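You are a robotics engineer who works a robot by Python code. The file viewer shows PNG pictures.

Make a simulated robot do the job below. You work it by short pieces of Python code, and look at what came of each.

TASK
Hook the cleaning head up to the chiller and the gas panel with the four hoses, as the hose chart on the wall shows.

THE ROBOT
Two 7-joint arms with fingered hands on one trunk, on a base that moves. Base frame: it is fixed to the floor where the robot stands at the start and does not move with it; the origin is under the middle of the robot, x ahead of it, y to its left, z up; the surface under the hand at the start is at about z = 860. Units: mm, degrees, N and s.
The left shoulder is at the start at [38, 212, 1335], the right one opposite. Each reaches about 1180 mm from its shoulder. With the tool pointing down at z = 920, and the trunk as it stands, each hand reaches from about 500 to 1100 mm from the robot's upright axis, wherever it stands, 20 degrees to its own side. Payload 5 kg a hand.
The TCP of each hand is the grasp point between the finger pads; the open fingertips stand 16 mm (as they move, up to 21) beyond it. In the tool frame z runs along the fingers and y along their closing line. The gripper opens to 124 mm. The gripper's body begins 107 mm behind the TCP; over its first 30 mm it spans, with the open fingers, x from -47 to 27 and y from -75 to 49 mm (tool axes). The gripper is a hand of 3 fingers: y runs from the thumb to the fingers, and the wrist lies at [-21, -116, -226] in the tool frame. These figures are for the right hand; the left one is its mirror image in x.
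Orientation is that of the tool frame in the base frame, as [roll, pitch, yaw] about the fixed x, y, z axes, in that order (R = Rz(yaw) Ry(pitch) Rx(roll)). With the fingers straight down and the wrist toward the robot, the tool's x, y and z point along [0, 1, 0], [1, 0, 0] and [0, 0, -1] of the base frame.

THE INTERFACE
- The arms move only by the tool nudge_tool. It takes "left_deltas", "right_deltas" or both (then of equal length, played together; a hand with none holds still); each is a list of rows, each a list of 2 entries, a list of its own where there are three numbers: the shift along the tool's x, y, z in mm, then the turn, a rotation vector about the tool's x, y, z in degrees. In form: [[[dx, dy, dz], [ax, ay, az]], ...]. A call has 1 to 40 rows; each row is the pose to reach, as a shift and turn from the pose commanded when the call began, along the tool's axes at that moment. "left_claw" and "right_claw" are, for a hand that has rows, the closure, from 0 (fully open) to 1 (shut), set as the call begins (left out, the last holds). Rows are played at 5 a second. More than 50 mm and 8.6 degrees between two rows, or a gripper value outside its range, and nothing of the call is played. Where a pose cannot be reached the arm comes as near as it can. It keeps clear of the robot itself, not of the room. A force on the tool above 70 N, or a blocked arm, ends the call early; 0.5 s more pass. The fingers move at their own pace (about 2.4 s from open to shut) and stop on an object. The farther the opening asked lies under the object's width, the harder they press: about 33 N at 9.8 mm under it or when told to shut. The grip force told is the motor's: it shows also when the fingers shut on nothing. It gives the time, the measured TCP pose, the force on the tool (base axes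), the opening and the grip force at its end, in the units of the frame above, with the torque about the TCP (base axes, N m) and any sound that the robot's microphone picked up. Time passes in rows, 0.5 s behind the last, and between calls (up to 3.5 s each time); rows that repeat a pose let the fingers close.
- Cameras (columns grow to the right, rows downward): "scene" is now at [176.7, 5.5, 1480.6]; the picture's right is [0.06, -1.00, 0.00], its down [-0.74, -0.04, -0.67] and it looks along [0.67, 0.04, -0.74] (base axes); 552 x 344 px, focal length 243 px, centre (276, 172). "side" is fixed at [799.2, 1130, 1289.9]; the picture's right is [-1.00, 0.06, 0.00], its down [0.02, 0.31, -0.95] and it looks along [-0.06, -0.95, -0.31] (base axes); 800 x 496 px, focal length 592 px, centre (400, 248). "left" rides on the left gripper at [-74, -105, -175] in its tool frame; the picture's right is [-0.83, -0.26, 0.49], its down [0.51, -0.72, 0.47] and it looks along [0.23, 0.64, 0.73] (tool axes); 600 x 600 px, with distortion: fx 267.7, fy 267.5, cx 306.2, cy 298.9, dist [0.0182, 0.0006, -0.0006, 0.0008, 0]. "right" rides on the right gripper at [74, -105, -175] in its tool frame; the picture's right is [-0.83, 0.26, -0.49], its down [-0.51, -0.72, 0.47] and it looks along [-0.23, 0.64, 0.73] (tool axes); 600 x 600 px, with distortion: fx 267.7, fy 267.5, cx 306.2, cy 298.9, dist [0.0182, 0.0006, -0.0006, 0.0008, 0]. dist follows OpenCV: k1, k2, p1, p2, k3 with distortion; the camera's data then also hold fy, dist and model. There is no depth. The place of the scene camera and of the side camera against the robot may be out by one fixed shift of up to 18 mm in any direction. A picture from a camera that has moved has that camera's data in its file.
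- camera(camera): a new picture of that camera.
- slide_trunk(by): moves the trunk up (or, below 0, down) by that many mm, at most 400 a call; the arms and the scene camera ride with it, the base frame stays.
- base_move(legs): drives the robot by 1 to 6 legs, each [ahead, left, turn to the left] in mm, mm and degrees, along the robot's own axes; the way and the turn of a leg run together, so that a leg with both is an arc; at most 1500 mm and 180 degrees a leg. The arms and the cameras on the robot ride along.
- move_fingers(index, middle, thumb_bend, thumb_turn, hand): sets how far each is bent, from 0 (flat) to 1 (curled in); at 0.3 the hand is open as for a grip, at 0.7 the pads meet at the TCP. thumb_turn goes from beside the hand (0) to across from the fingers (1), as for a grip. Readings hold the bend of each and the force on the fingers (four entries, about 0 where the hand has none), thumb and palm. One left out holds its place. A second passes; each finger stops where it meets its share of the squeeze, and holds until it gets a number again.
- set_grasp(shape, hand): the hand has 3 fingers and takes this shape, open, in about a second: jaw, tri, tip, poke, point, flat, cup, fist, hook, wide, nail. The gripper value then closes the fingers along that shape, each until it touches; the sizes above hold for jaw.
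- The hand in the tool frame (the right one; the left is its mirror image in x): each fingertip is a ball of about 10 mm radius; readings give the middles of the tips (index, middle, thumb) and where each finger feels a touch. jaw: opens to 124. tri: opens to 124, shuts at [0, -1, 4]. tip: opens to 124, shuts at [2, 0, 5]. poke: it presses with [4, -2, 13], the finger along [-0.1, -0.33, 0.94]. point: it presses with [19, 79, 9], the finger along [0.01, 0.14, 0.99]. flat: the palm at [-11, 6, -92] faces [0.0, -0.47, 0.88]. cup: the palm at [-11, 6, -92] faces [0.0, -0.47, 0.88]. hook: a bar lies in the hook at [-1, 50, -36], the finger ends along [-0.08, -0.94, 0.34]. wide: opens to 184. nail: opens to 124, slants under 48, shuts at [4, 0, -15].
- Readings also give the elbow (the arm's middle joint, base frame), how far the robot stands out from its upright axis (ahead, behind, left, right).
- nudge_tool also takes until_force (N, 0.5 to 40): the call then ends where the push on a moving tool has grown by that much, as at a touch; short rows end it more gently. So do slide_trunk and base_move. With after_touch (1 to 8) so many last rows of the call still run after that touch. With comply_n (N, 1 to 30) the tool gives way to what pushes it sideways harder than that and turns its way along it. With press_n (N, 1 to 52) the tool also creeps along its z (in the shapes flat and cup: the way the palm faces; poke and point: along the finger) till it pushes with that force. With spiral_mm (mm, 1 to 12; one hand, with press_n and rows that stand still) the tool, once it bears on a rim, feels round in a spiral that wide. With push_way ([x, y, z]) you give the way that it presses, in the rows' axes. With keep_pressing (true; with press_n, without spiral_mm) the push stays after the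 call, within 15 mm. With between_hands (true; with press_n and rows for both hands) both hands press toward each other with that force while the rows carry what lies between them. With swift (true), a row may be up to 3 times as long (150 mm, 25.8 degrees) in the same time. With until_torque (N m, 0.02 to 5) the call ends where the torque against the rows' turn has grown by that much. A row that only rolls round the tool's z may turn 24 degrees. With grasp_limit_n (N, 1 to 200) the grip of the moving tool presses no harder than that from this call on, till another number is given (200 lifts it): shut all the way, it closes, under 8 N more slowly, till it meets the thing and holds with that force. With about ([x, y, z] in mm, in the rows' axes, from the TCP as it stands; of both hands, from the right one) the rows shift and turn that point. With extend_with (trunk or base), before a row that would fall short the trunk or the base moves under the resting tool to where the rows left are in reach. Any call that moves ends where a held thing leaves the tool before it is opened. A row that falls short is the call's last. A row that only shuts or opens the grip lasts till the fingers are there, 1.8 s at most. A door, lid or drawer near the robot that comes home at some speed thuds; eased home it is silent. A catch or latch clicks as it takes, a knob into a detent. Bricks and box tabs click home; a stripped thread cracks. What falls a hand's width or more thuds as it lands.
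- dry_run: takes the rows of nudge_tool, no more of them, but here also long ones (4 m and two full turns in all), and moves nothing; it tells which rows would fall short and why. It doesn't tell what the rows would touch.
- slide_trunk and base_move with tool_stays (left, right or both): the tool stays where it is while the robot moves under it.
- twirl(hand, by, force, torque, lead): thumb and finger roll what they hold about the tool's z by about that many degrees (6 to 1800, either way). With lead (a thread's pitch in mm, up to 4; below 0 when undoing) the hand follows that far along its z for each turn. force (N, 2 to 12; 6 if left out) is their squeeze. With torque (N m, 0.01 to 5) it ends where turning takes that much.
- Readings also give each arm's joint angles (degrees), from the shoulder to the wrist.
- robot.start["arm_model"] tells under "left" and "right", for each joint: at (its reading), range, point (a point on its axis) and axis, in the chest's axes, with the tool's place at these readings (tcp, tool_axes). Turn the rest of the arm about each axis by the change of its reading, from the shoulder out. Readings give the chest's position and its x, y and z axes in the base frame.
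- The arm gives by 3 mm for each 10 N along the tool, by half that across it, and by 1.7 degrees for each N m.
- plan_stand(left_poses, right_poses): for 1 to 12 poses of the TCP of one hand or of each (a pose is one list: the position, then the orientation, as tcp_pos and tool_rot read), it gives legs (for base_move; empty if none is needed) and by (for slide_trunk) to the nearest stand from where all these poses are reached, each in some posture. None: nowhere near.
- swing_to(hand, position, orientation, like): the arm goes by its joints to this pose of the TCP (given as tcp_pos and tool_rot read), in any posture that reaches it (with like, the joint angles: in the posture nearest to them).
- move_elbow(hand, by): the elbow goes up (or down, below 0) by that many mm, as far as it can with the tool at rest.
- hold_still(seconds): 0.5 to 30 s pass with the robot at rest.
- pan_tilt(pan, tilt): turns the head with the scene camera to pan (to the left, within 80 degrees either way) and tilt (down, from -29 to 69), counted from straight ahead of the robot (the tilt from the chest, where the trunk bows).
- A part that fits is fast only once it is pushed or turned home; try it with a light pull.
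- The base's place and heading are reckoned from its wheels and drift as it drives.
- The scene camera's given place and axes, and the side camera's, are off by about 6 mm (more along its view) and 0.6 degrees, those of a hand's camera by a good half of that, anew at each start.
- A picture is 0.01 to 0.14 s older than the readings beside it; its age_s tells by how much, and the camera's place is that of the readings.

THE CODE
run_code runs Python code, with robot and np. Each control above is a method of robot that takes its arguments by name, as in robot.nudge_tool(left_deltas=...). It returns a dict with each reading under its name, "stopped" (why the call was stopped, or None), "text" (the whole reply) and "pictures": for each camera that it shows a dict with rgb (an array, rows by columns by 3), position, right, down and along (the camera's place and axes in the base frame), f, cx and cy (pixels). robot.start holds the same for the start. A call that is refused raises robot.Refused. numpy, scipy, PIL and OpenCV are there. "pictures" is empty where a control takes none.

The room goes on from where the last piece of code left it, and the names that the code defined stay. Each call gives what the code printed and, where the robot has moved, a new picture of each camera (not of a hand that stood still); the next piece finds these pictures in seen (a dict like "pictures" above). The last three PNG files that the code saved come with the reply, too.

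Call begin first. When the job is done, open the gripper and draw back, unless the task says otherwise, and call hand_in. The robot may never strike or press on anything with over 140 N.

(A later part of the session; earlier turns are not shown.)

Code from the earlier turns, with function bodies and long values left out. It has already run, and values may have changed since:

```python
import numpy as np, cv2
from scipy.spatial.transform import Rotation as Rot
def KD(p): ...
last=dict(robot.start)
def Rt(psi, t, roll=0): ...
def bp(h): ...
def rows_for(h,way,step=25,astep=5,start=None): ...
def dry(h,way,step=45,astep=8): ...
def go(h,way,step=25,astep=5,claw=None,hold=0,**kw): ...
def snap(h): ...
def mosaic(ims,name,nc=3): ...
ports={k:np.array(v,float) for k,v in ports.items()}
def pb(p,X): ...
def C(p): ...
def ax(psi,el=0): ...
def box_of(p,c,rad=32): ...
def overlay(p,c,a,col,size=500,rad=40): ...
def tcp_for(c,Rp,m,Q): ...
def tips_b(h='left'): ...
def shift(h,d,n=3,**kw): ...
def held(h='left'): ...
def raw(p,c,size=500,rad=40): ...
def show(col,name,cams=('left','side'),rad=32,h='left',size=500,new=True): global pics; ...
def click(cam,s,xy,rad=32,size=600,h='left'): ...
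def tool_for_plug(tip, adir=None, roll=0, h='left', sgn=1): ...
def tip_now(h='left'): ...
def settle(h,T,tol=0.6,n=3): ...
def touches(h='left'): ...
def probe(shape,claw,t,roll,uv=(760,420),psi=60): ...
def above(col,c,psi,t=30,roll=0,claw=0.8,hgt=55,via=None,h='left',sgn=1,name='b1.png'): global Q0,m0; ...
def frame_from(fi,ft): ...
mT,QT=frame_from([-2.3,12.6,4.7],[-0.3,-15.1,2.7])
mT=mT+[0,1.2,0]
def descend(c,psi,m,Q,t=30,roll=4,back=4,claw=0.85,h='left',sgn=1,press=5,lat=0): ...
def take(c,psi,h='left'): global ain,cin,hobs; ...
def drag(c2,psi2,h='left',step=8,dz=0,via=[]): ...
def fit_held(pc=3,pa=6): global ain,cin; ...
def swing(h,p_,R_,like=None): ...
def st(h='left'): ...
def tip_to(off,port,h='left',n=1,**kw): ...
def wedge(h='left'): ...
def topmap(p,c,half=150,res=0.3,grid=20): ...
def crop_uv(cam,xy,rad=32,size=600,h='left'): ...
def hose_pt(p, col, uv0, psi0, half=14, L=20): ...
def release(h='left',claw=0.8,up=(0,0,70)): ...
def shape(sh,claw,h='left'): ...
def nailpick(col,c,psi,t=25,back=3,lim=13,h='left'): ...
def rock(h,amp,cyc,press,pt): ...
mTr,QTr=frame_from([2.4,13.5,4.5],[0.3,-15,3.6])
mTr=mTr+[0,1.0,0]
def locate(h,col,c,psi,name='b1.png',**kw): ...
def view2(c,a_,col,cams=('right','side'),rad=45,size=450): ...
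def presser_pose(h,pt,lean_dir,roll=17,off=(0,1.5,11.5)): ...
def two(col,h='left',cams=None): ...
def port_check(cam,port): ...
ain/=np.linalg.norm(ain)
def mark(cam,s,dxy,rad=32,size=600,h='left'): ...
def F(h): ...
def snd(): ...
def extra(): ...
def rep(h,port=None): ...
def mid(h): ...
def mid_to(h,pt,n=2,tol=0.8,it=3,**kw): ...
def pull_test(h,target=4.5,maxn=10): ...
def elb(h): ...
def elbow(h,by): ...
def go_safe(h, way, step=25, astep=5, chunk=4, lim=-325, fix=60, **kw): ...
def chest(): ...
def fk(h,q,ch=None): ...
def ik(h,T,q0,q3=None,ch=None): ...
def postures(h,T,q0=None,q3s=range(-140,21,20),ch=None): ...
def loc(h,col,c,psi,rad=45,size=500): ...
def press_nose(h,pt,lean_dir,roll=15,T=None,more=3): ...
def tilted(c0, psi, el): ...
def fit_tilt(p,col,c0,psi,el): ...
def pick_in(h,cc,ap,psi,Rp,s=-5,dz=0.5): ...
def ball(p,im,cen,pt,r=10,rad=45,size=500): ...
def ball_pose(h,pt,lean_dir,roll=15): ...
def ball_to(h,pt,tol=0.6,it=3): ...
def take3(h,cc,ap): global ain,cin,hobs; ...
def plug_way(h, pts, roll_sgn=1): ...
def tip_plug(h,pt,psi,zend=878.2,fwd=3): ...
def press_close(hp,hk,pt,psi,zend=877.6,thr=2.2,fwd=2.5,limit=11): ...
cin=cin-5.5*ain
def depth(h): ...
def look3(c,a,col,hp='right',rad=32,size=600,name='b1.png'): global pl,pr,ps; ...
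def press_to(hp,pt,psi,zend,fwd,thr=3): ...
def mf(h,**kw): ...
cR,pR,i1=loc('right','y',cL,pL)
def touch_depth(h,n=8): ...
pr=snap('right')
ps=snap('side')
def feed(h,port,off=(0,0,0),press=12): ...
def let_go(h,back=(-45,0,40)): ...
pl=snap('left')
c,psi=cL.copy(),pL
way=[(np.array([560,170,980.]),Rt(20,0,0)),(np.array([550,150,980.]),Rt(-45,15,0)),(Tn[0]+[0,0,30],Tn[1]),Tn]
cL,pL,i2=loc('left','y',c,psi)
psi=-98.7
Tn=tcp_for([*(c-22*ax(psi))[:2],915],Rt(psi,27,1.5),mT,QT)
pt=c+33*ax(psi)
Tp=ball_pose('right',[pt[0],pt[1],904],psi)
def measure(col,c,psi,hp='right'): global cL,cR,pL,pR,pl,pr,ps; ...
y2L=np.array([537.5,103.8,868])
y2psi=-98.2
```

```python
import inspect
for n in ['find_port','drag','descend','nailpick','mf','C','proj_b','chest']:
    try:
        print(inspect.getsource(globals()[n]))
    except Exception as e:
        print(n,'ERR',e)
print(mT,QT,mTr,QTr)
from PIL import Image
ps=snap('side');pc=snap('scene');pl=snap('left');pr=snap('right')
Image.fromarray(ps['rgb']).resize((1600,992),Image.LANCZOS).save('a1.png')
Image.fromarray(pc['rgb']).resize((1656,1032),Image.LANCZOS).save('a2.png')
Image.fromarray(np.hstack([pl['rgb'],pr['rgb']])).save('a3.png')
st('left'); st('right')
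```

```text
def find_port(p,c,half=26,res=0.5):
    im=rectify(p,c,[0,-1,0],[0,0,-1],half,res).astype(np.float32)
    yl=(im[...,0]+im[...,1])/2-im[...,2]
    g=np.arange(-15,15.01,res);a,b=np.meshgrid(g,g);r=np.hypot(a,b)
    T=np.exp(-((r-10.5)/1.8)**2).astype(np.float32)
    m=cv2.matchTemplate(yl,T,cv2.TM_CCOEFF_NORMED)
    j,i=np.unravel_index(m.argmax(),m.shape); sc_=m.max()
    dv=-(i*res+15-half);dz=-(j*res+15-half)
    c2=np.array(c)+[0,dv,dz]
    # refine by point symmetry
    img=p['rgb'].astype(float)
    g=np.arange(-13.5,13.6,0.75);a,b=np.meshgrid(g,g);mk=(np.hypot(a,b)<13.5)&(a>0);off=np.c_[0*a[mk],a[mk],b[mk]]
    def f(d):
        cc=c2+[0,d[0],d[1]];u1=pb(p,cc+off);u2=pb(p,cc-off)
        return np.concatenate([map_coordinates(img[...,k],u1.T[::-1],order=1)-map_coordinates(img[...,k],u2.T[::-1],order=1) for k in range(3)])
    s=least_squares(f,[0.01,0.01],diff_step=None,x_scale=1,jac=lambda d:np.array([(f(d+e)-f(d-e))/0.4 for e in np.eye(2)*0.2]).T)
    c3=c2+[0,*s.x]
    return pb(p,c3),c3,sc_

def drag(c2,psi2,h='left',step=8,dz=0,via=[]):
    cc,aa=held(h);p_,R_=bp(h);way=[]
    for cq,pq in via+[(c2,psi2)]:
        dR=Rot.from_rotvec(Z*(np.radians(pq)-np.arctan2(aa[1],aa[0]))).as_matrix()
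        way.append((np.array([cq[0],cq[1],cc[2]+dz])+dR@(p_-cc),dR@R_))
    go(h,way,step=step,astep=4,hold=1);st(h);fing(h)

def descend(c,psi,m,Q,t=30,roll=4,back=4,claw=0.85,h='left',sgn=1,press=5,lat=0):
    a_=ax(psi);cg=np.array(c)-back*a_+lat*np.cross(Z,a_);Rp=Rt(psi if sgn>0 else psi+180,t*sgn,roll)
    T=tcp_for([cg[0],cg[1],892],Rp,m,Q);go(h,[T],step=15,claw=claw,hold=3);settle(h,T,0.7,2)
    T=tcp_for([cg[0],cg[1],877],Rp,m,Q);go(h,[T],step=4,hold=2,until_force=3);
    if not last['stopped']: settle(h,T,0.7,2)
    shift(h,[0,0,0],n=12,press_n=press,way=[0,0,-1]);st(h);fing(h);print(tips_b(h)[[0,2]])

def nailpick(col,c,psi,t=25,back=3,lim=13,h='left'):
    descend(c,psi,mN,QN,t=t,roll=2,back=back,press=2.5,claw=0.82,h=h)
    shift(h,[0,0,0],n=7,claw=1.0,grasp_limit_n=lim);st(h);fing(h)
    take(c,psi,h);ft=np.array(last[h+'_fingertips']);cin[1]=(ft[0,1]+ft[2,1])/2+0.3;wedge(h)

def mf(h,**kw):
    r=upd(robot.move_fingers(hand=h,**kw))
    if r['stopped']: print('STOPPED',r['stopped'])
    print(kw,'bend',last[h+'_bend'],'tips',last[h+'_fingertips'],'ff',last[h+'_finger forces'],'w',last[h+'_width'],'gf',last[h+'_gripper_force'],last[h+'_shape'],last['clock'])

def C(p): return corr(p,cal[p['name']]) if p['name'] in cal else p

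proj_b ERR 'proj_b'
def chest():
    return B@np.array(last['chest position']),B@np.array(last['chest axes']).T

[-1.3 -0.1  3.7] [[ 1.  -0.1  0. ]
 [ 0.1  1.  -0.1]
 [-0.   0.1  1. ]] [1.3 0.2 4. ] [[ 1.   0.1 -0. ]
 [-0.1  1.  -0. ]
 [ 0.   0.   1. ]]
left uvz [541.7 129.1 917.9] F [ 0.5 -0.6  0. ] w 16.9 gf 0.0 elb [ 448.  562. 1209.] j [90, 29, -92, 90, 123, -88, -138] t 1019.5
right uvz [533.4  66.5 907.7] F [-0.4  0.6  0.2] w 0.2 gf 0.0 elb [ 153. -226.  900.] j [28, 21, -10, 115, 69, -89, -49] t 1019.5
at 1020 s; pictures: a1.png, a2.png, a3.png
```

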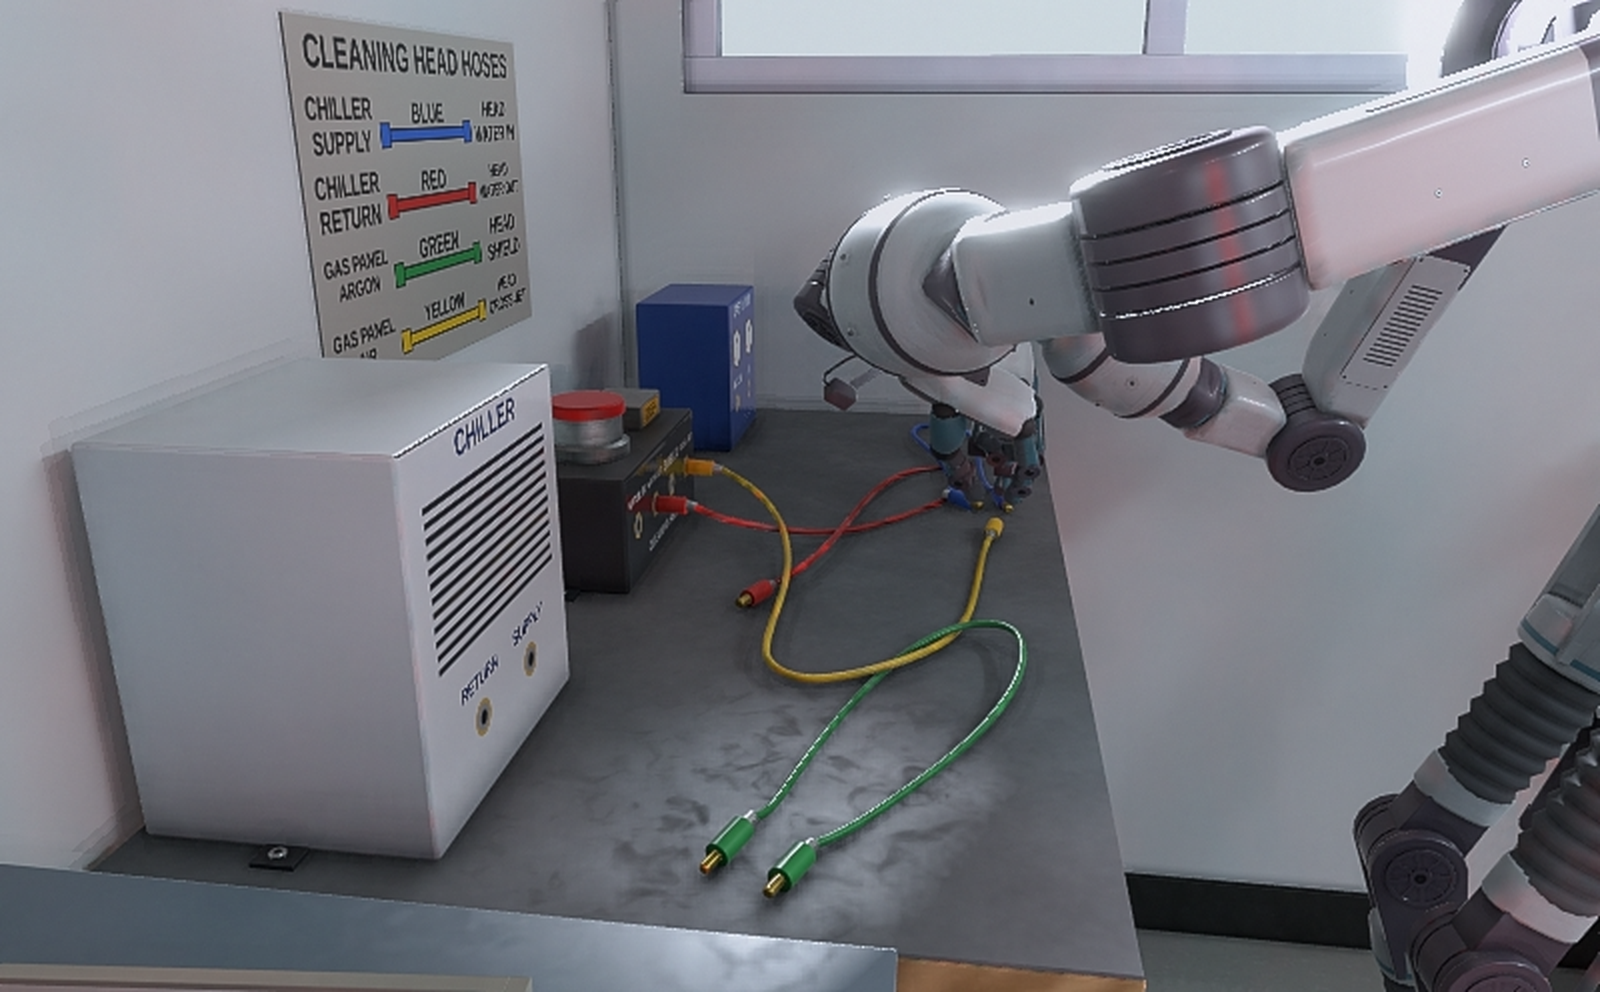

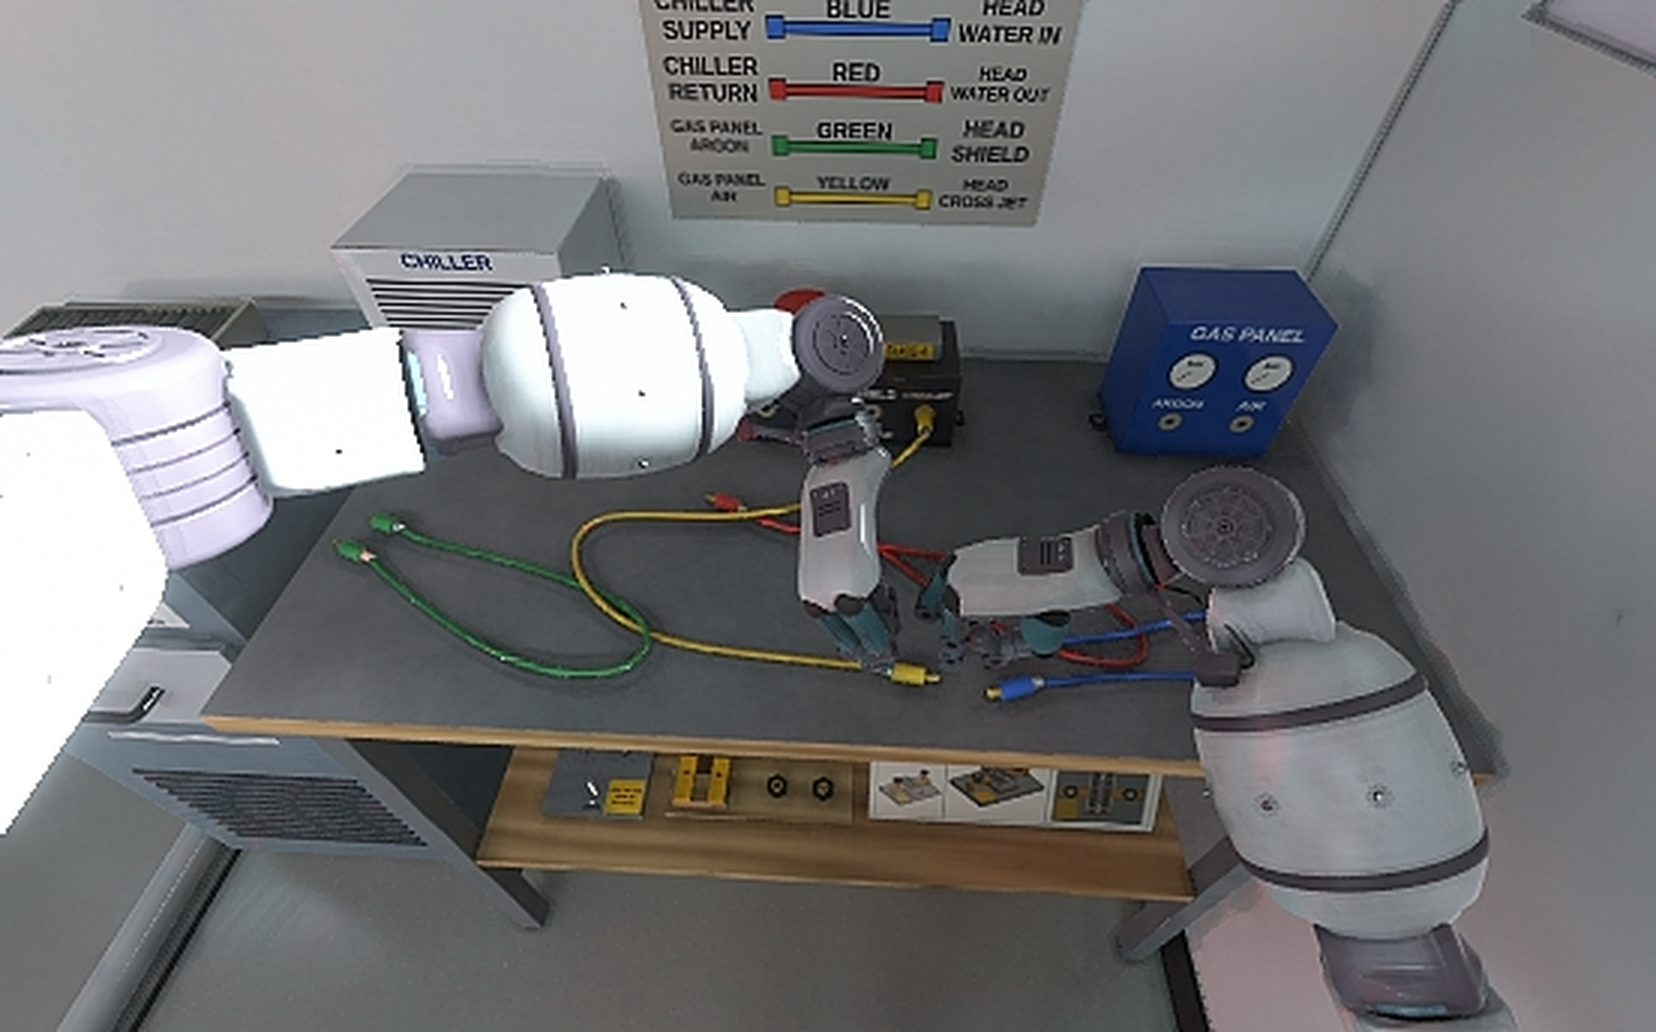

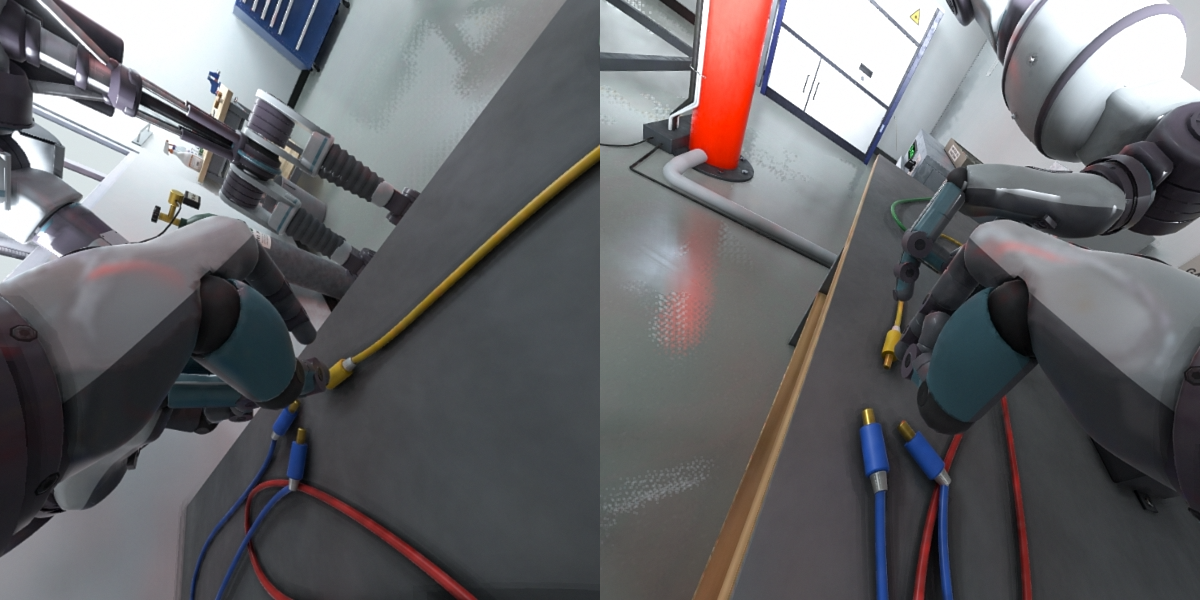

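```python
def segd(a,b,c,d):
    t=np.linspace(0,1,25)[:,None];P=a+(b-a)*t;Q=c+(d-c)*t
    return np.linalg.norm(P[:,None]-Q[None],axis=2).min()
def caps(h,q):
    p_,R_,pts=fk(h,q);sx=1 if h=='right' else -1
    cam=p_+R_@np.array([74*sx,-105,-175]);palm=p_+R_@np.array([-10*sx,10,-90])
    return [(pts[1],pts[3],70),(pts[3],pts[5],80),(pts[5],palm,55),(palm,p_,40),(cam,cam,30)]
def clear(ql,qr):
    return min(segd(a,b,c,d)-r-s for a,b,r in caps('left',ql) for c,d,s in caps('right',qr))
qL0=np.array(last['left_joint angles']);qR0=np.array(last['right_joint angles'])
print(fk('right',qR0)[2].round());print(fk('left',qL0)[2].round());print(clear(qL0,qR0))
pR0,RR0=bp('right');pL0,RL0=bp('left')
for d in ([-100,-10,40],[-180,0,50],[-220,0,50]):
    print(d);postures('right',(pR0+d,RR0),q3s=(-30,-10,10,25))
print(dry('right',[(pR0+[0,-15,40],RR0),(pR0+[-180,0,50],RR0)]))
print([l for l in last['text'].split('\n') if l.startswith('stands')])
```

```text
[[  32.   20. 1333.]
 [  31.  -64. 1333.]
 [  58. -114. 1202.]
 [ 154. -226.  899.]
 [ 289. -193.  943.]
 [ 531. -104. 1097.]
 [ 537.  -61. 1063.]]
[[  32.  276. 1333.]
 [  33.  360. 1333.]
 [ 153.  429. 1298.]
 [ 450.  561. 1208.]
 [ 544.  455. 1174.]
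 [ 681.  193. 1121.]
 [ 643.  178. 1084.]]
-18.171615111640108
[-100, -10, 40]
[30, 52, -30, 131, 81, -60, -35] err 0.0 elb [ 134. -431. 1042.] wr [ 429. -114. 1136.]
[20, 30, -10, 131, 74, -85, -40] err 0.0 elb [  89. -300.  920.] wr [ 429. -114. 1136.]
[19, 1, 7, 131, 60, -114, -53] err 0.1 elb [ 87. -74. 857.] wr [ 429. -114. 1136.]
[19, 1, 7, 131, 60, -114, -53] err 0.3 elb [ 87. -74. 857.] wr [ 428. -114. 1136.]
[-180, 0, 50]
[24, 58, -30, 142, 76, -55, -28] err 0.0 elb [  94. -459. 1068.] wr [ 349. -104. 1146.]
[12, 35, -10, 142, 72, -80, -36] err 0.0 elb [  32. -332.  936.] wr [ 349. -104. 1146.]
[10, 1, 6, 142, 61, -114, -50] err 0.1 elb [ 17. -75. 854.] wr [ 349. -104. 1146.]
[10, 1, 6, 142, 61, -114, -50] err 0.4 elb [ 17. -75. 854.] wr [ 348. -105. 1146.]
[-220, 0, 50]
[20, 60, -30, 143, 78, -53, -30] err 19.4 elb [  77. -470. 1082.] wr [ 330. -110. 1135.]
[8, 38, -10, 143, 75, -77, -37] err 19.4 elb [   9. -355.  953.] wr [ 330. -110. 1135.]
[7, 1, 7, 143, 64, -114, -51] err 19.4 elb [-13. -78. 856.] wr [ 330. -110. 1135.]
[7, 1, 7, 143, 64, -114, -51] err 19.4 elb [-13. -77. 856.] wr [ 330. -110. 1134.]
every row is in reach
right fingertips at the last pose, as now bent (base frame): [[359.0, 2.0, 956.0], [369.0, -23.0, 1014.0], [349.0, -15.0, 1007.0]]
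[]
at 1020 s; pictures: scene, side
```

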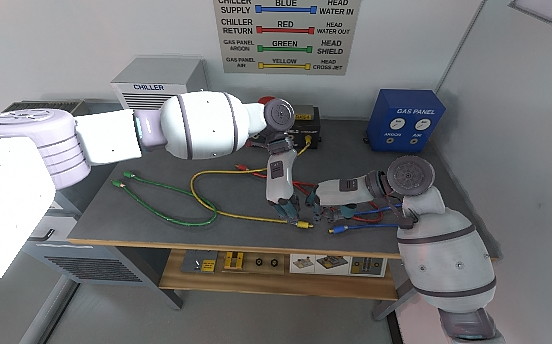

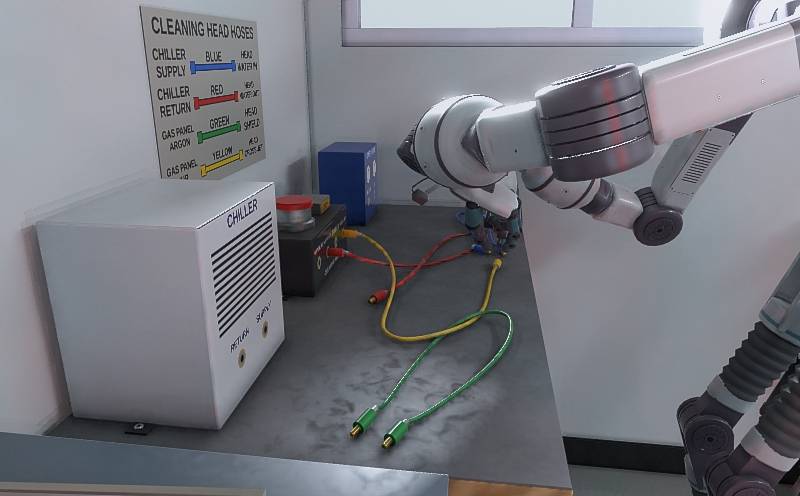

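```python
def leftT(pt,psi,t=27,roll=1.5): return tcp_for(pt,Rt(psi,t,roll),mT,QT)
wayL=[leftT((545,90,905),-95),leftT((640,-10,915),-75),leftT((740,-170,915),-40),leftT((800,-270,915),-10),leftT((825,-294,915),0)]
def jpath(h,way,q0,q3s=None,start=None,step=40):
    p0,R0=start if start is not None else bp(h);rows=rows_for(h,way,step,8,start=(p0,R0));q=np.array(q0,float);out=[]
    for d,a in rows:
        T=(p0+R0@np.array(d),R0@Rot.from_rotvec(np.radians(a)).as_matrix());q,e=ik(h,T,q);out.append((q.copy(),e,T))
    return out
JL=jpath('left',wayL,qL0)
for d in ([-120,0,20],[-160,0,20]):
    qr,e=ik('right',(pR0+d,RR0),qR0,-8);print(d,qr.round(),fk('right',qr)[2][[3,5]].round())
    print([round(clear(q,qr)) for q,e,T in JL])
for q,e,T in JL[::2]+JL[-1:]: print(q.round().astype(int).tolist(),round(e,1),fk('left',q)[2][[3,5]].round().tolist())
```

```text
[-120, 0, 20] [ 15.  25.  -8. 133.  70. -88. -43.] [[  57. -263.  898.]
 [ 409. -104. 1116.]]
[33, 41, 56, 76, 99, 120, 142, 157, 148, 136, 127, 119, 109, 95, 80, 60]
[-160, 0, 20] [ 11.  28.  -8. 137.  70. -85. -42.] [[  22. -285.  908.]
 [ 369. -104. 1116.]]
[68, 80, 96, 116, 139, 159, 181, 188, 178, 166, 157, 147, 138, 124, 112, 91]
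[89, 26, -92, 88, 123, -84, -135] 0.0 [[457.0, 538.0, 1198.0], [680.0, 166.0, 1111.0]]
[89, 21, -90, 81, 124, -79, -130] 0.0 [[470.0, 500.0, 1196.0], [712.0, 138.0, 1116.0]]
[89, 16, -89, 73, 124, -74, -124] 0.0 [[482.0, 459.0, 1196.0], [741.0, 107.0, 1121.0]]
[90, 11, -89, 68, 123, -64, -115] 0.0 [[489.0, 415.0, 1195.0], [750.0, 64.0, 1121.0]]
[90, 5, -90, 61, 120, -54, -104] 0.0 [[493.0, 363.0, 1199.0], [754.0, 13.0, 1121.0]]
[92, -2, -93, 55, 117, -43, -90] 0.0 [[494.0, 310.0, 1210.0], [750.0, -40.0, 1121.0]]
[94, -9, -100, 48, 112, -32, -71] 0.0 [[488.0, 251.0, 1229.0], [740.0, -97.0, 1121.0]]
[96, -17, -106, 38, 108, -27, -55] 0.0 [[470.0, 186.0, 1241.0], [737.0, -147.0, 1121.0]]
[96, -21, -108, 32, 107, -26, -50] 0.0 [[456.0, 155.0, 1240.0], [738.0, -166.0, 1121.0]]
at 1020 s; pictures: none, as the robot has not moved
```

```python
HOVR=(pR0.copy(),RR0.copy());HOVL=(pL0.copy(),RL0.copy())
for d in ([-20,-5,20],[-65,0,22],[-110,0,22],[-160,0,22]):
    go('right',[(pR0+d,RR0)],step=25,until_force=None) if False else go('right',[(pR0+d,RR0)],step=25)
    st('right')
    if elb('right')[1]<-330 or last['stopped']: break
```

```text
right uvz [514.7  61.  927.6] F [-0.2 -0.6 -0.8] w 0.2 gf 0.0 elb [ 142. -232.  901.] j [27, 22, -9, 119, 70, -90, -46] t 1020.4
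right uvz [472.2  70.9 933.8] F [-0.1  0.8  0.3] w 0.2 gf 0.0 elb [ 109. -237.  895.] j [22, 22, -8, 125, 70, -90, -44] t 1021.2
right uvz [422.1  66.  928.6] F [-0.8  0.6  0. ] w 0.2 gf 0.0 elb [  62. -243.  893.] j [16, 23, -7, 132, 69, -90, -44] t 1022.1
right uvz [372.7  63.  928.9] F [ 0.3 -0.1  0.6] w 0.2 gf 0.0 elb [  14. -257.  894.] j [10, 24, -5, 137, 70, -89, -44] t 1023.0
at 1023 s; pictures: scene, right, side
```

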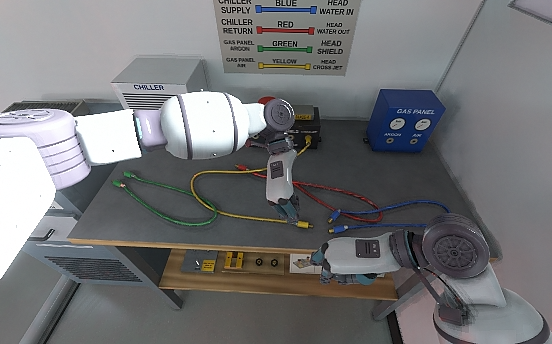

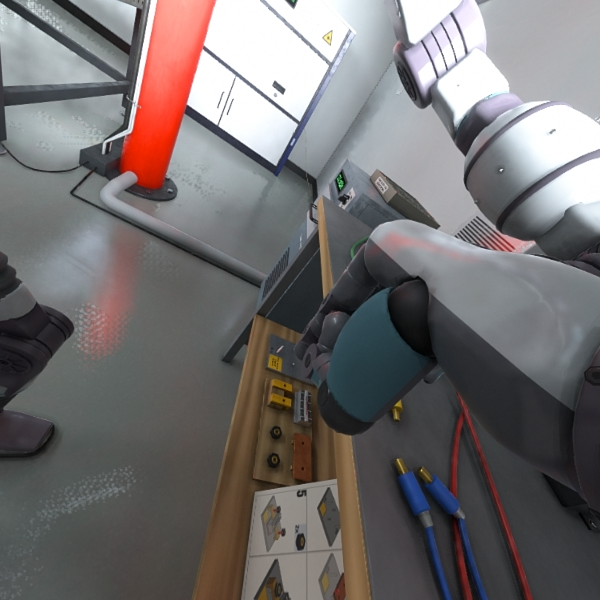

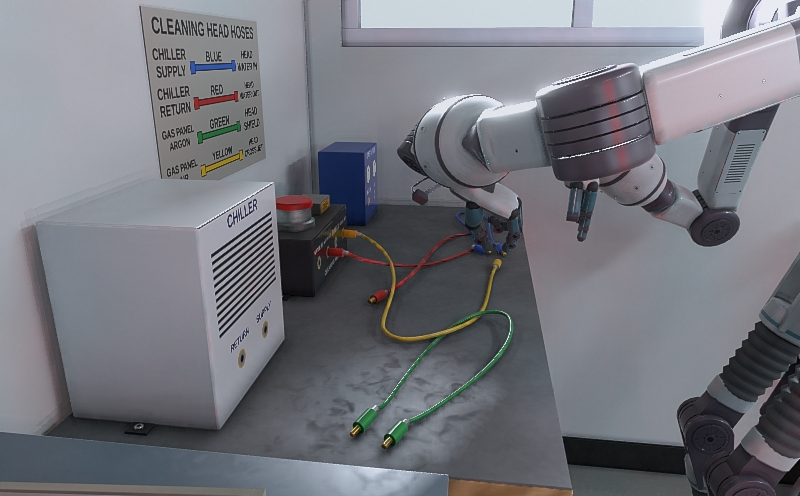

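```python
def nominal(h,c,psi,Rp,s=-9.5,el=16):
    global cin,ain
    m,Q=(mT,QT) if h=='left' else (mTr,QTr)
    cc,ap=tilted(np.array([c[0],c[1],868.]),psi,el);T=tcp_for(cc+s*ap,Rp,m,Q);cin=T[1].T@(cc-T[0]);ain=T[1].T@ap;return T
T=nominal('left',y2L,y2psi,Rt(y2psi,27,1.5));print(cin,ain,T[0])
for sgn in (1,-1):
    Tt=tool_for_plug(ports['air']+[-9,0,0],ax(0),0,'left',sgn);print(sgn,Tt[0],Tt[1].round(2).tolist())
def airway(roll=0,back=9): return plug_way('left',[((545,60,905),-95,-10,0),((650,-40,915),-75,0,0),((760,-190,918),-40,0,roll/2),((825,-278,915),-12,0,roll),(ports['air']+[-back,0,0],0,0,roll)],1)
for roll in (0,-12,-25,12):
    JL=jpath('left',airway(roll),qL0);qr=np.array(last['right_joint angles'])
    print(roll,[round(clear(q,qr)) for q,e,T in JL],max(e for q,e,T in JL));q=JL[-1][0];print(q.round(),fk('left',q)[2][[3,5]].round().tolist(),[c[0].round() for c in caps('left',q)][-1])
```

```text
[ 5.7  0.1 10.2] [0.7 0.  0.7] [538.7 110.6 878.3]
1 [ 822.1 -294.3  917.5] [[0.73, 0.01, 0.68], [0.01, -1.0, 0.01], [0.68, 0.0, -0.73]]
-1 [ 822.1 -294.2  910.3] [[0.73, 0.01, 0.68], [-0.01, 1.0, -0.01], [-0.68, -0.0, 0.73]]
0 [81, 76, 83, 95, 109, 126, 141, 159, 175, 162, 151, 142, 136, 123, 104, 92, 75] 0.0038052283416063174
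[ 91. -17. -99.  45.  52. -26. -19.] [[462.0, 188.0, 1208.0], [683.0, -180.0, 1097.0]] [ 648. -191.  995.]
-12 [81, 76, 83, 95, 109, 126, 142, 161, 178, 165, 152, 140, 131, 129, 122, 104, 87] 0.00559203067648774
[ 107.  -22. -141.   50.  163.   11.  -78.] [[467.0, 158.0, 1310.0], [683.0, -144.0, 1070.0]] [ 648. -177.  972.]
-25 [81, 76, 83, 95, 109, 126, 144, 163, 181, 167, 153, 136, 120, 104, 89, 90, 87] 0.0020569508312909502
[  92.  -11. -112.   52.  144.   12.  -90.] [[479.0, 238.0, 1208.0], [683.0, -113.0, 1032.0]] [ 648. -166.  944.]
12 [81, 76, 83, 95, 109, 126, 140, 157, 171, 158, 148, 140, 129, 109, 87, 72, 46] 3.864765012511536
[ 88. -22. -90.  37.  50. -39. -35.] [[440.0, 146.0, 1198.0], [681.0, -217.0, 1117.0]] [ 646. -207. 1015.]
at 1023 s; pictures: none, as the robot has not moved
```

```python
W=airway(0);W[0]=(W[0][0]+[0,0,20],W[0][1]);W[1]=(W[1][0]+[0,0,15],W[1][1])
for w in W:
    go('left',[w],step=35,astep=7);st('left')
    if last['stopped']: break
settle('left',W[-1],0.7,2)
show('y','b1.png',('left','side','scene'),rad=60,h='left',size=550)
for cam in ('left','side','scene'):
    try: port_check(cam,'air');port_check(cam,'argon')
    except Exception as e: print(cam,e)
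```

```text
left uvz [548.   95.8 937.5] F [ 0.3  0.3 -0.5] w 16.9 gf 0.0 elb [ 445.  568. 1204.] j [89, 30, -90, 92, 123, -81, -139] t 1023.8
left uvz [640.4  -1.9 932.3] F [-0.1  0.6  0.3] w 16.9 gf 0.0 elb [ 453.  518. 1171.] j [85, 23, -84, 81, 124, -66, -137] t 1025.0
left uvz [ 729.  -165.   921.2] F [0.2 0.1 0. ] w 16.9 gf 0.1 elb [ 489.  393. 1193.] j [90, 8, -94, 73, 109, -31, -99] t 1027.3
left uvz [ 787.1 -266.6  918.9] F [-0.  -0.4 -0.2] w 16.9 gf 0.0 elb [ 486.  251. 1223.] j [94, -9, -104, 57, 66, -21, -33] t 1028.7
left uvz [ 822.3 -296.1  919.9] F [-0.2  0.4  0.8] w 16.9 gf 0.0 elb [ 453.  187. 1191.] j [88, -17, -93, 44, 49, -28, -24] t 1029.6
err [1.4 1.1 1.1] 0.31
{'left': (217, 266, 397, 446), 'side': (357, 163, 417, 223), 'scene': (393, 124, 435, 166)}
left port seen off by [  0.  -23.3  10.4] 0.17
left port seen off by [ 0.  -0.6  1.1] 0.82
side port seen off by [0.  2.7 1. ] 0.33
side port seen off by [ 0.  -1.7  2.9] 0.2
scene port seen off by [ 0.   2.7 -5.2] 0.06
scene port seen off by [  0.  -18.7 -16.2] 0.08
at 1032 s; pictures: scene, left, side, b1.png
```

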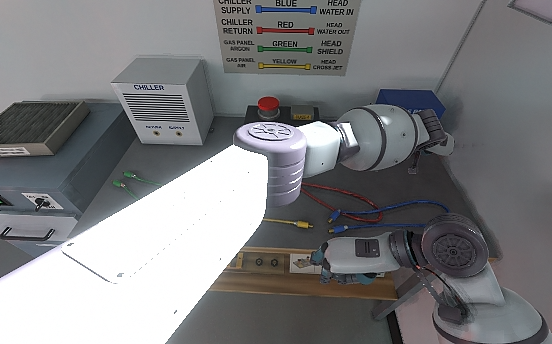

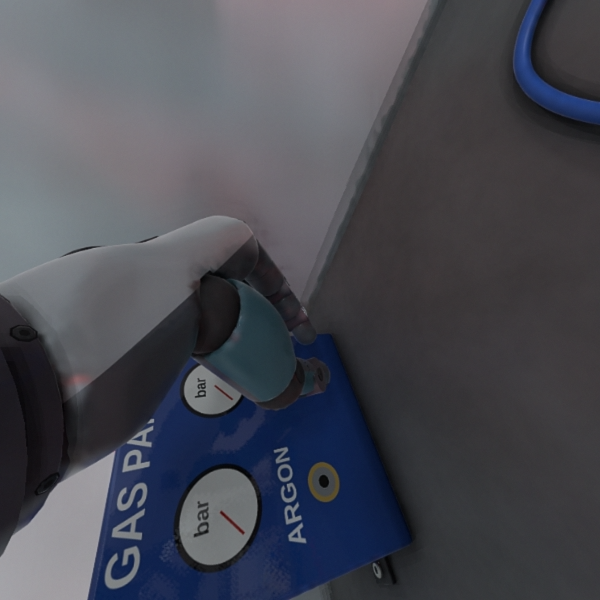

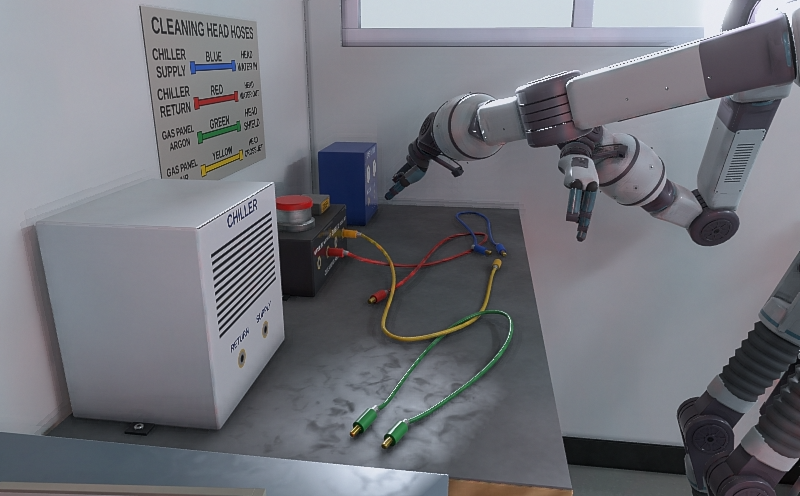

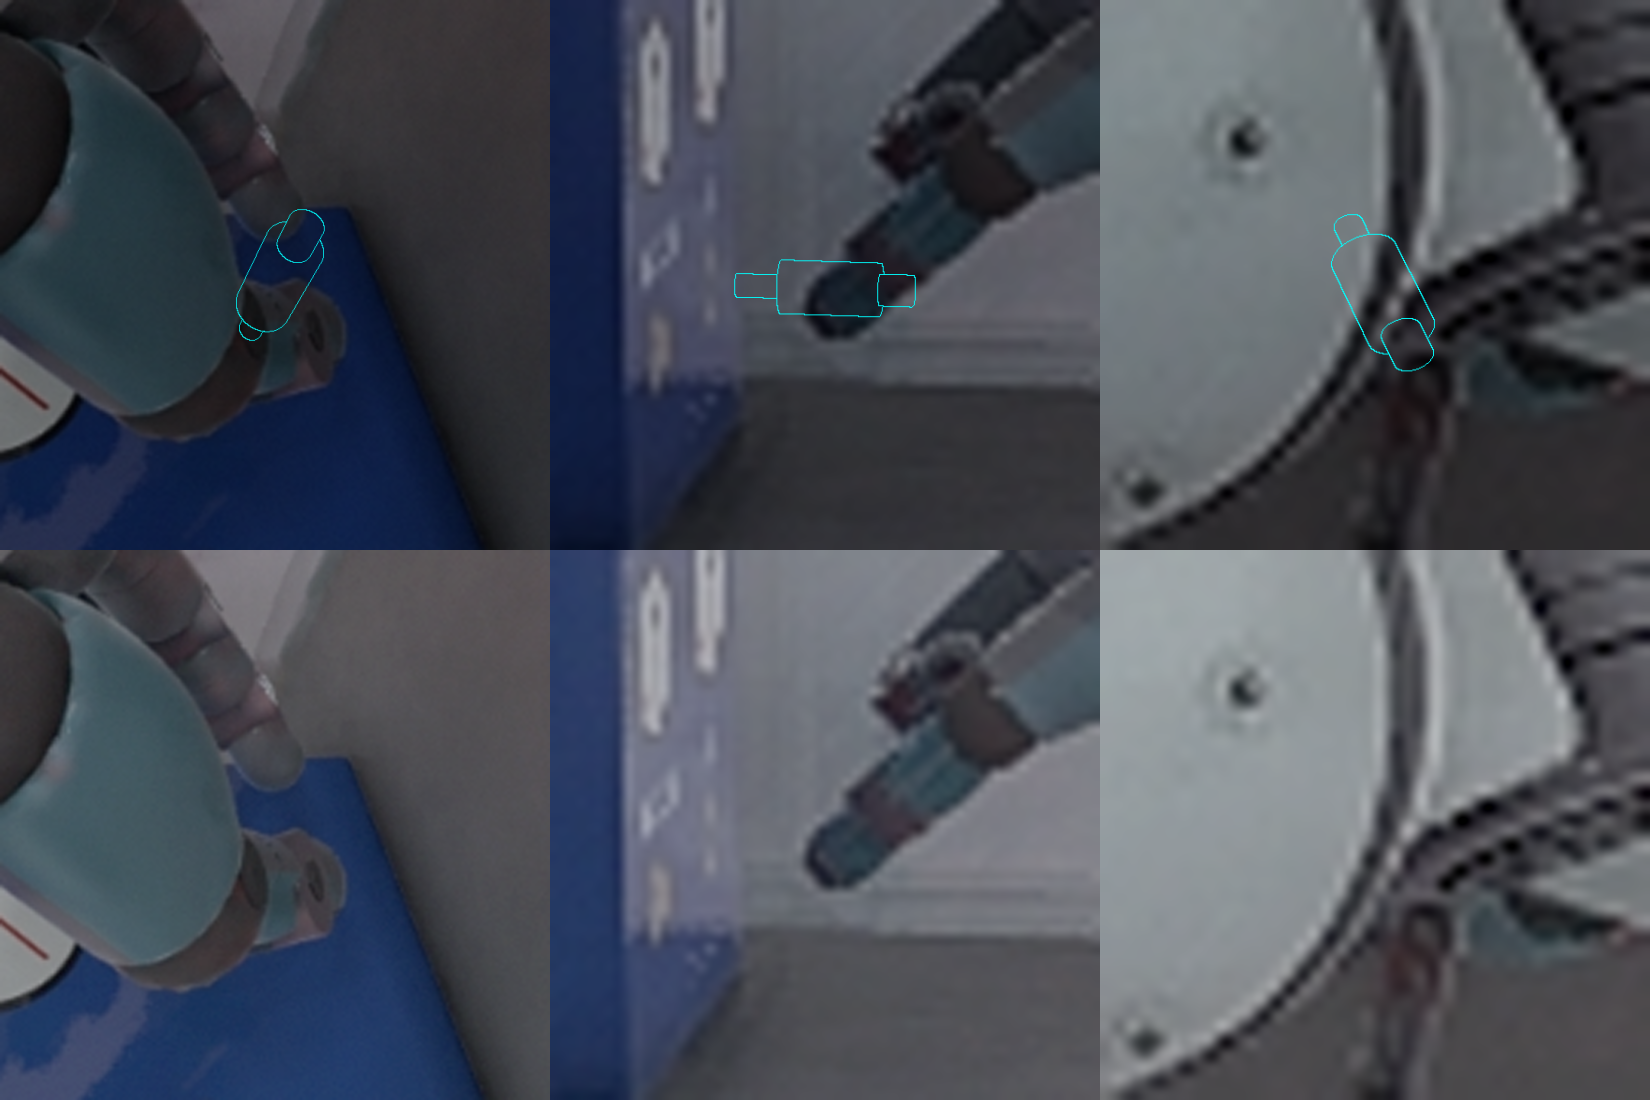

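```python
def ringov(p,im,cen,pt,rad,size,r=(12,4)):
    p=C(p);bx=box_of(p,cen,rad);k=size/(bx[2]-bx[0]);im=im.copy()
    for r_ in r:
        t=np.linspace(0,2*np.pi,40);P=pt+r_*np.c_[0*t,np.cos(t),np.sin(t)];uv=pb(p,P)
        cv2.polylines(im,[np.int32((uv+.5-np.array(bx[:2]))*k)],True,(255,80,0),1)
    return im
ps=snap('side');cen=ports['air']+[-25,20,0];im=raw(ps,cen,800,55)
im0=im.copy()
im=ball(ps,im,cen,tips_b('left')[2],9,55,800)
for k in('air','argon'): im=ringov(ps,im,cen,ports[k],55,800)
mosaic([im,im0],'b1.png',2);print(tips_b('left'))
shift('left',[-5,-45,0],n=2,step=15);pics={'left':snap('left')};port_check('left','air');port_check('left','argon');pa1=pics['left']
Image.fromarray(pa1['rgb']).save('b2.png')
shift('left',[-60,45,0],n=2,step=15);pics={'left':snap('left')};port_check('left','air');port_check('left','argon');pa2=pics['left']
```

```text
[[ 825.9 -310.3  913.3]
 [ 794.4 -288.3  968.5]
 [ 825.3 -272.9  916.1]]
left port seen off by [ 0.  -0.2 -1.1] 0.81
left port seen off by [ 0.  -0.  -1.3] 0.84
left port seen off by [ 0.  -0.7 -1.9] 0.38
left port seen off by [ 0.  -0.1 -0.4] 0.81
at 1035 s; pictures: scene, left, side, b1.png, b2.png
```

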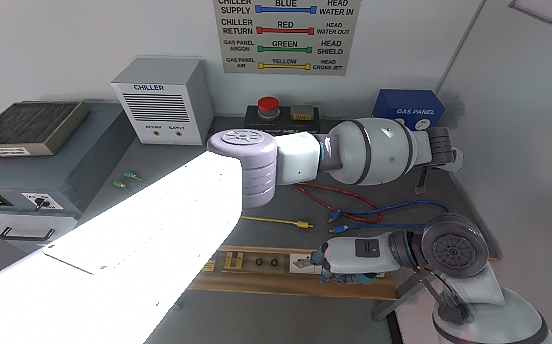

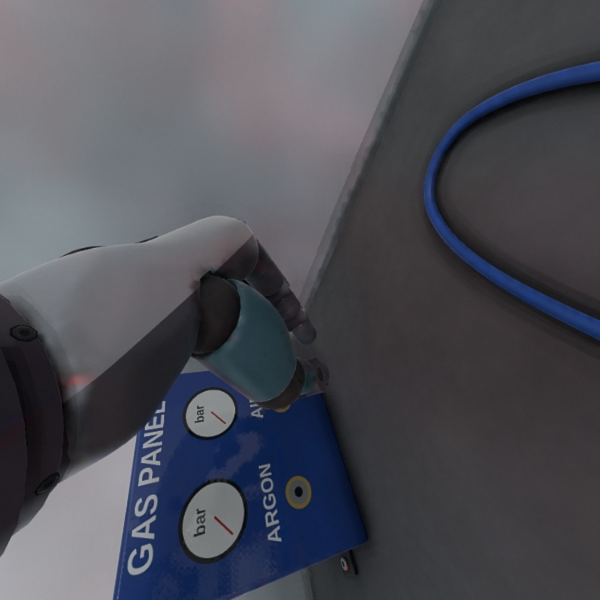

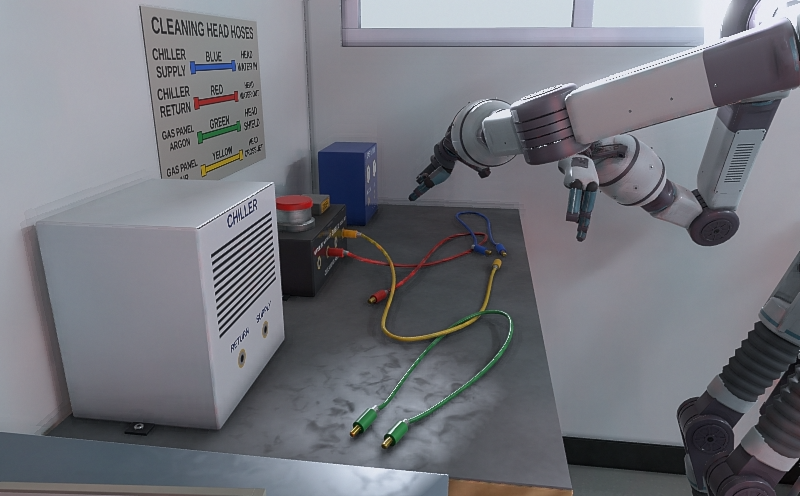

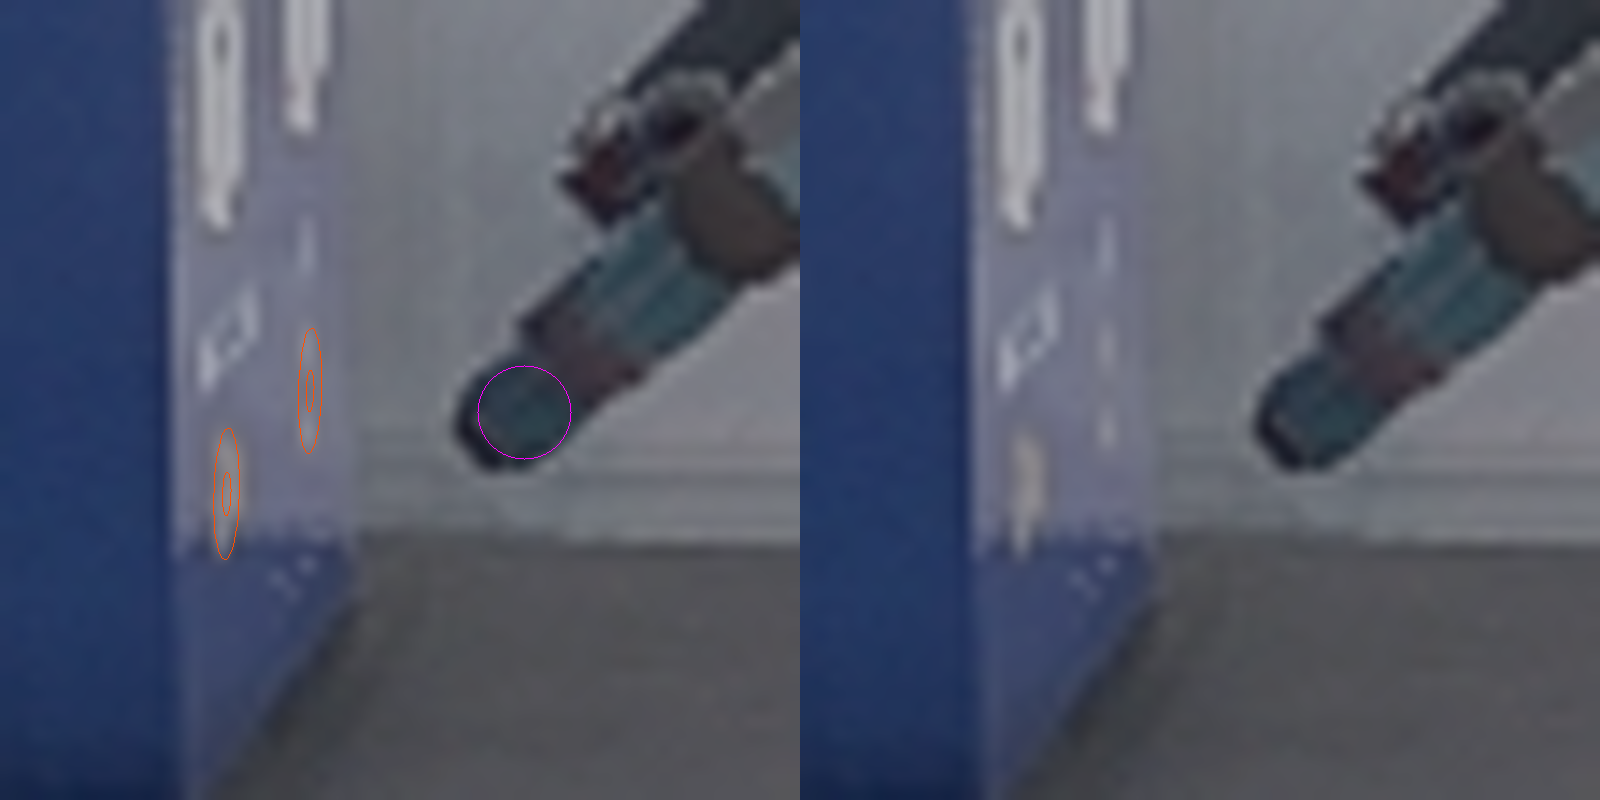

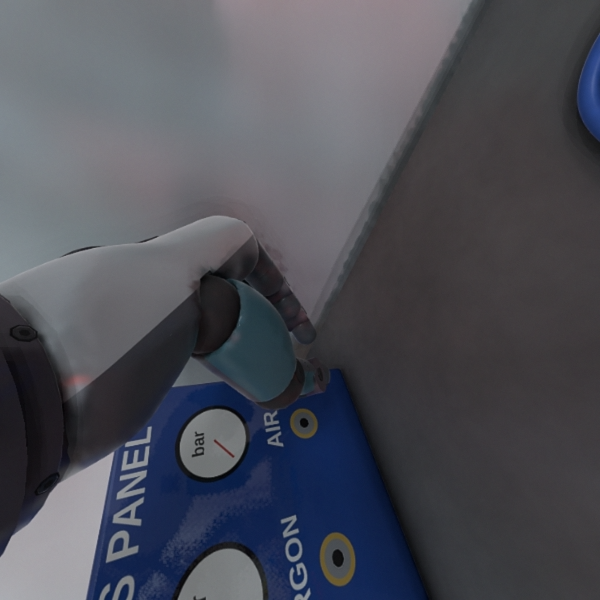

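```python
for w in [(W[2][0]+[0,0,15],W[2][1]),W[1],W[0],HOVL]:
    go('left',[w],step=35,astep=7);st('left')
    if last['stopped']: break
settle('left',HOVL,0.8,2)
for d in ([-110,0,22],[-65,0,22],[-20,-5,20],[0,0,0]):
    go('right',[(pR0+d,RR0)],step=25);st('right')
settle('right',HOVR,0.8,2)
measure('y',y2L,y2psi,'right')
```

```text
left uvz [ 730.8 -164.3  932.5] F [-0.6 -0.   0.1] w 16.9 gf 0.0 elb [ 487.  394. 1178.] j [88, 9, -89, 73, 105, -35, -98] t 1036.5
left uvz [637.9  -4.5 933.8] F [-0.4  0.2 -0.6] w 16.9 gf 0.1 elb [ 450.  516. 1160.] j [83, 23, -81, 82, 122, -67, -135] t 1038.2
left uvz [550.7 101.1 935.7] F [ 0.4  0.1 -0.1] w 16.9 gf 0.0 elb [ 441.  569. 1193.] j [87, 30, -86, 92, 121, -83, -138] t 1039.5
left uvz [541.5 129.6 917.7] F [ 0.5 -0.6 -0.9] w 16.9 gf 0.0 elb [ 447.  559. 1194.] j [88, 29, -89, 90, 121, -90, -138] t 1040.4
err [-0.2  0.5 -0.2] 0.37
right uvz [422.1  68.1 929.4] F [-0.3 -0.4  0.1] w 0.2 gf 0.0 elb [  63. -249.  894.] j [16, 23, -7, 132, 69, -90, -43] t 1041.2
right uvz [469.   66.3 930. ] F [-0.2 -0.6  0.1] w 0.2 gf 0.0 elb [ 105. -241.  892.] j [22, 22, -8, 126, 70, -90, -45] t 1042.1
right uvz [512.7  60.9 929.9] F [ 0.  -0.6 -0.5] w 0.2 gf 0.1 elb [ 144. -237.  899.] j [27, 22, -9, 120, 70, -91, -46] t 1042.9
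right uvz [534.4  65.1 907.3] F [-0.5  0.   0.2] w 0.2 gf 0.1 elb [ 151. -226.  899.] j [27, 20, -10, 115, 69, -90, -50] t 1043.7
err [-0.2 -0.4 -1.6] 0.22
right sees [538.2 106.7 868. ] -97.0 0.263
left sees [539.3 107.2 868. ] -99.7 0.331
ball [529.1  69.2 902.1]
at 1045 s; pictures: scene, right, left, side, b1.png
```

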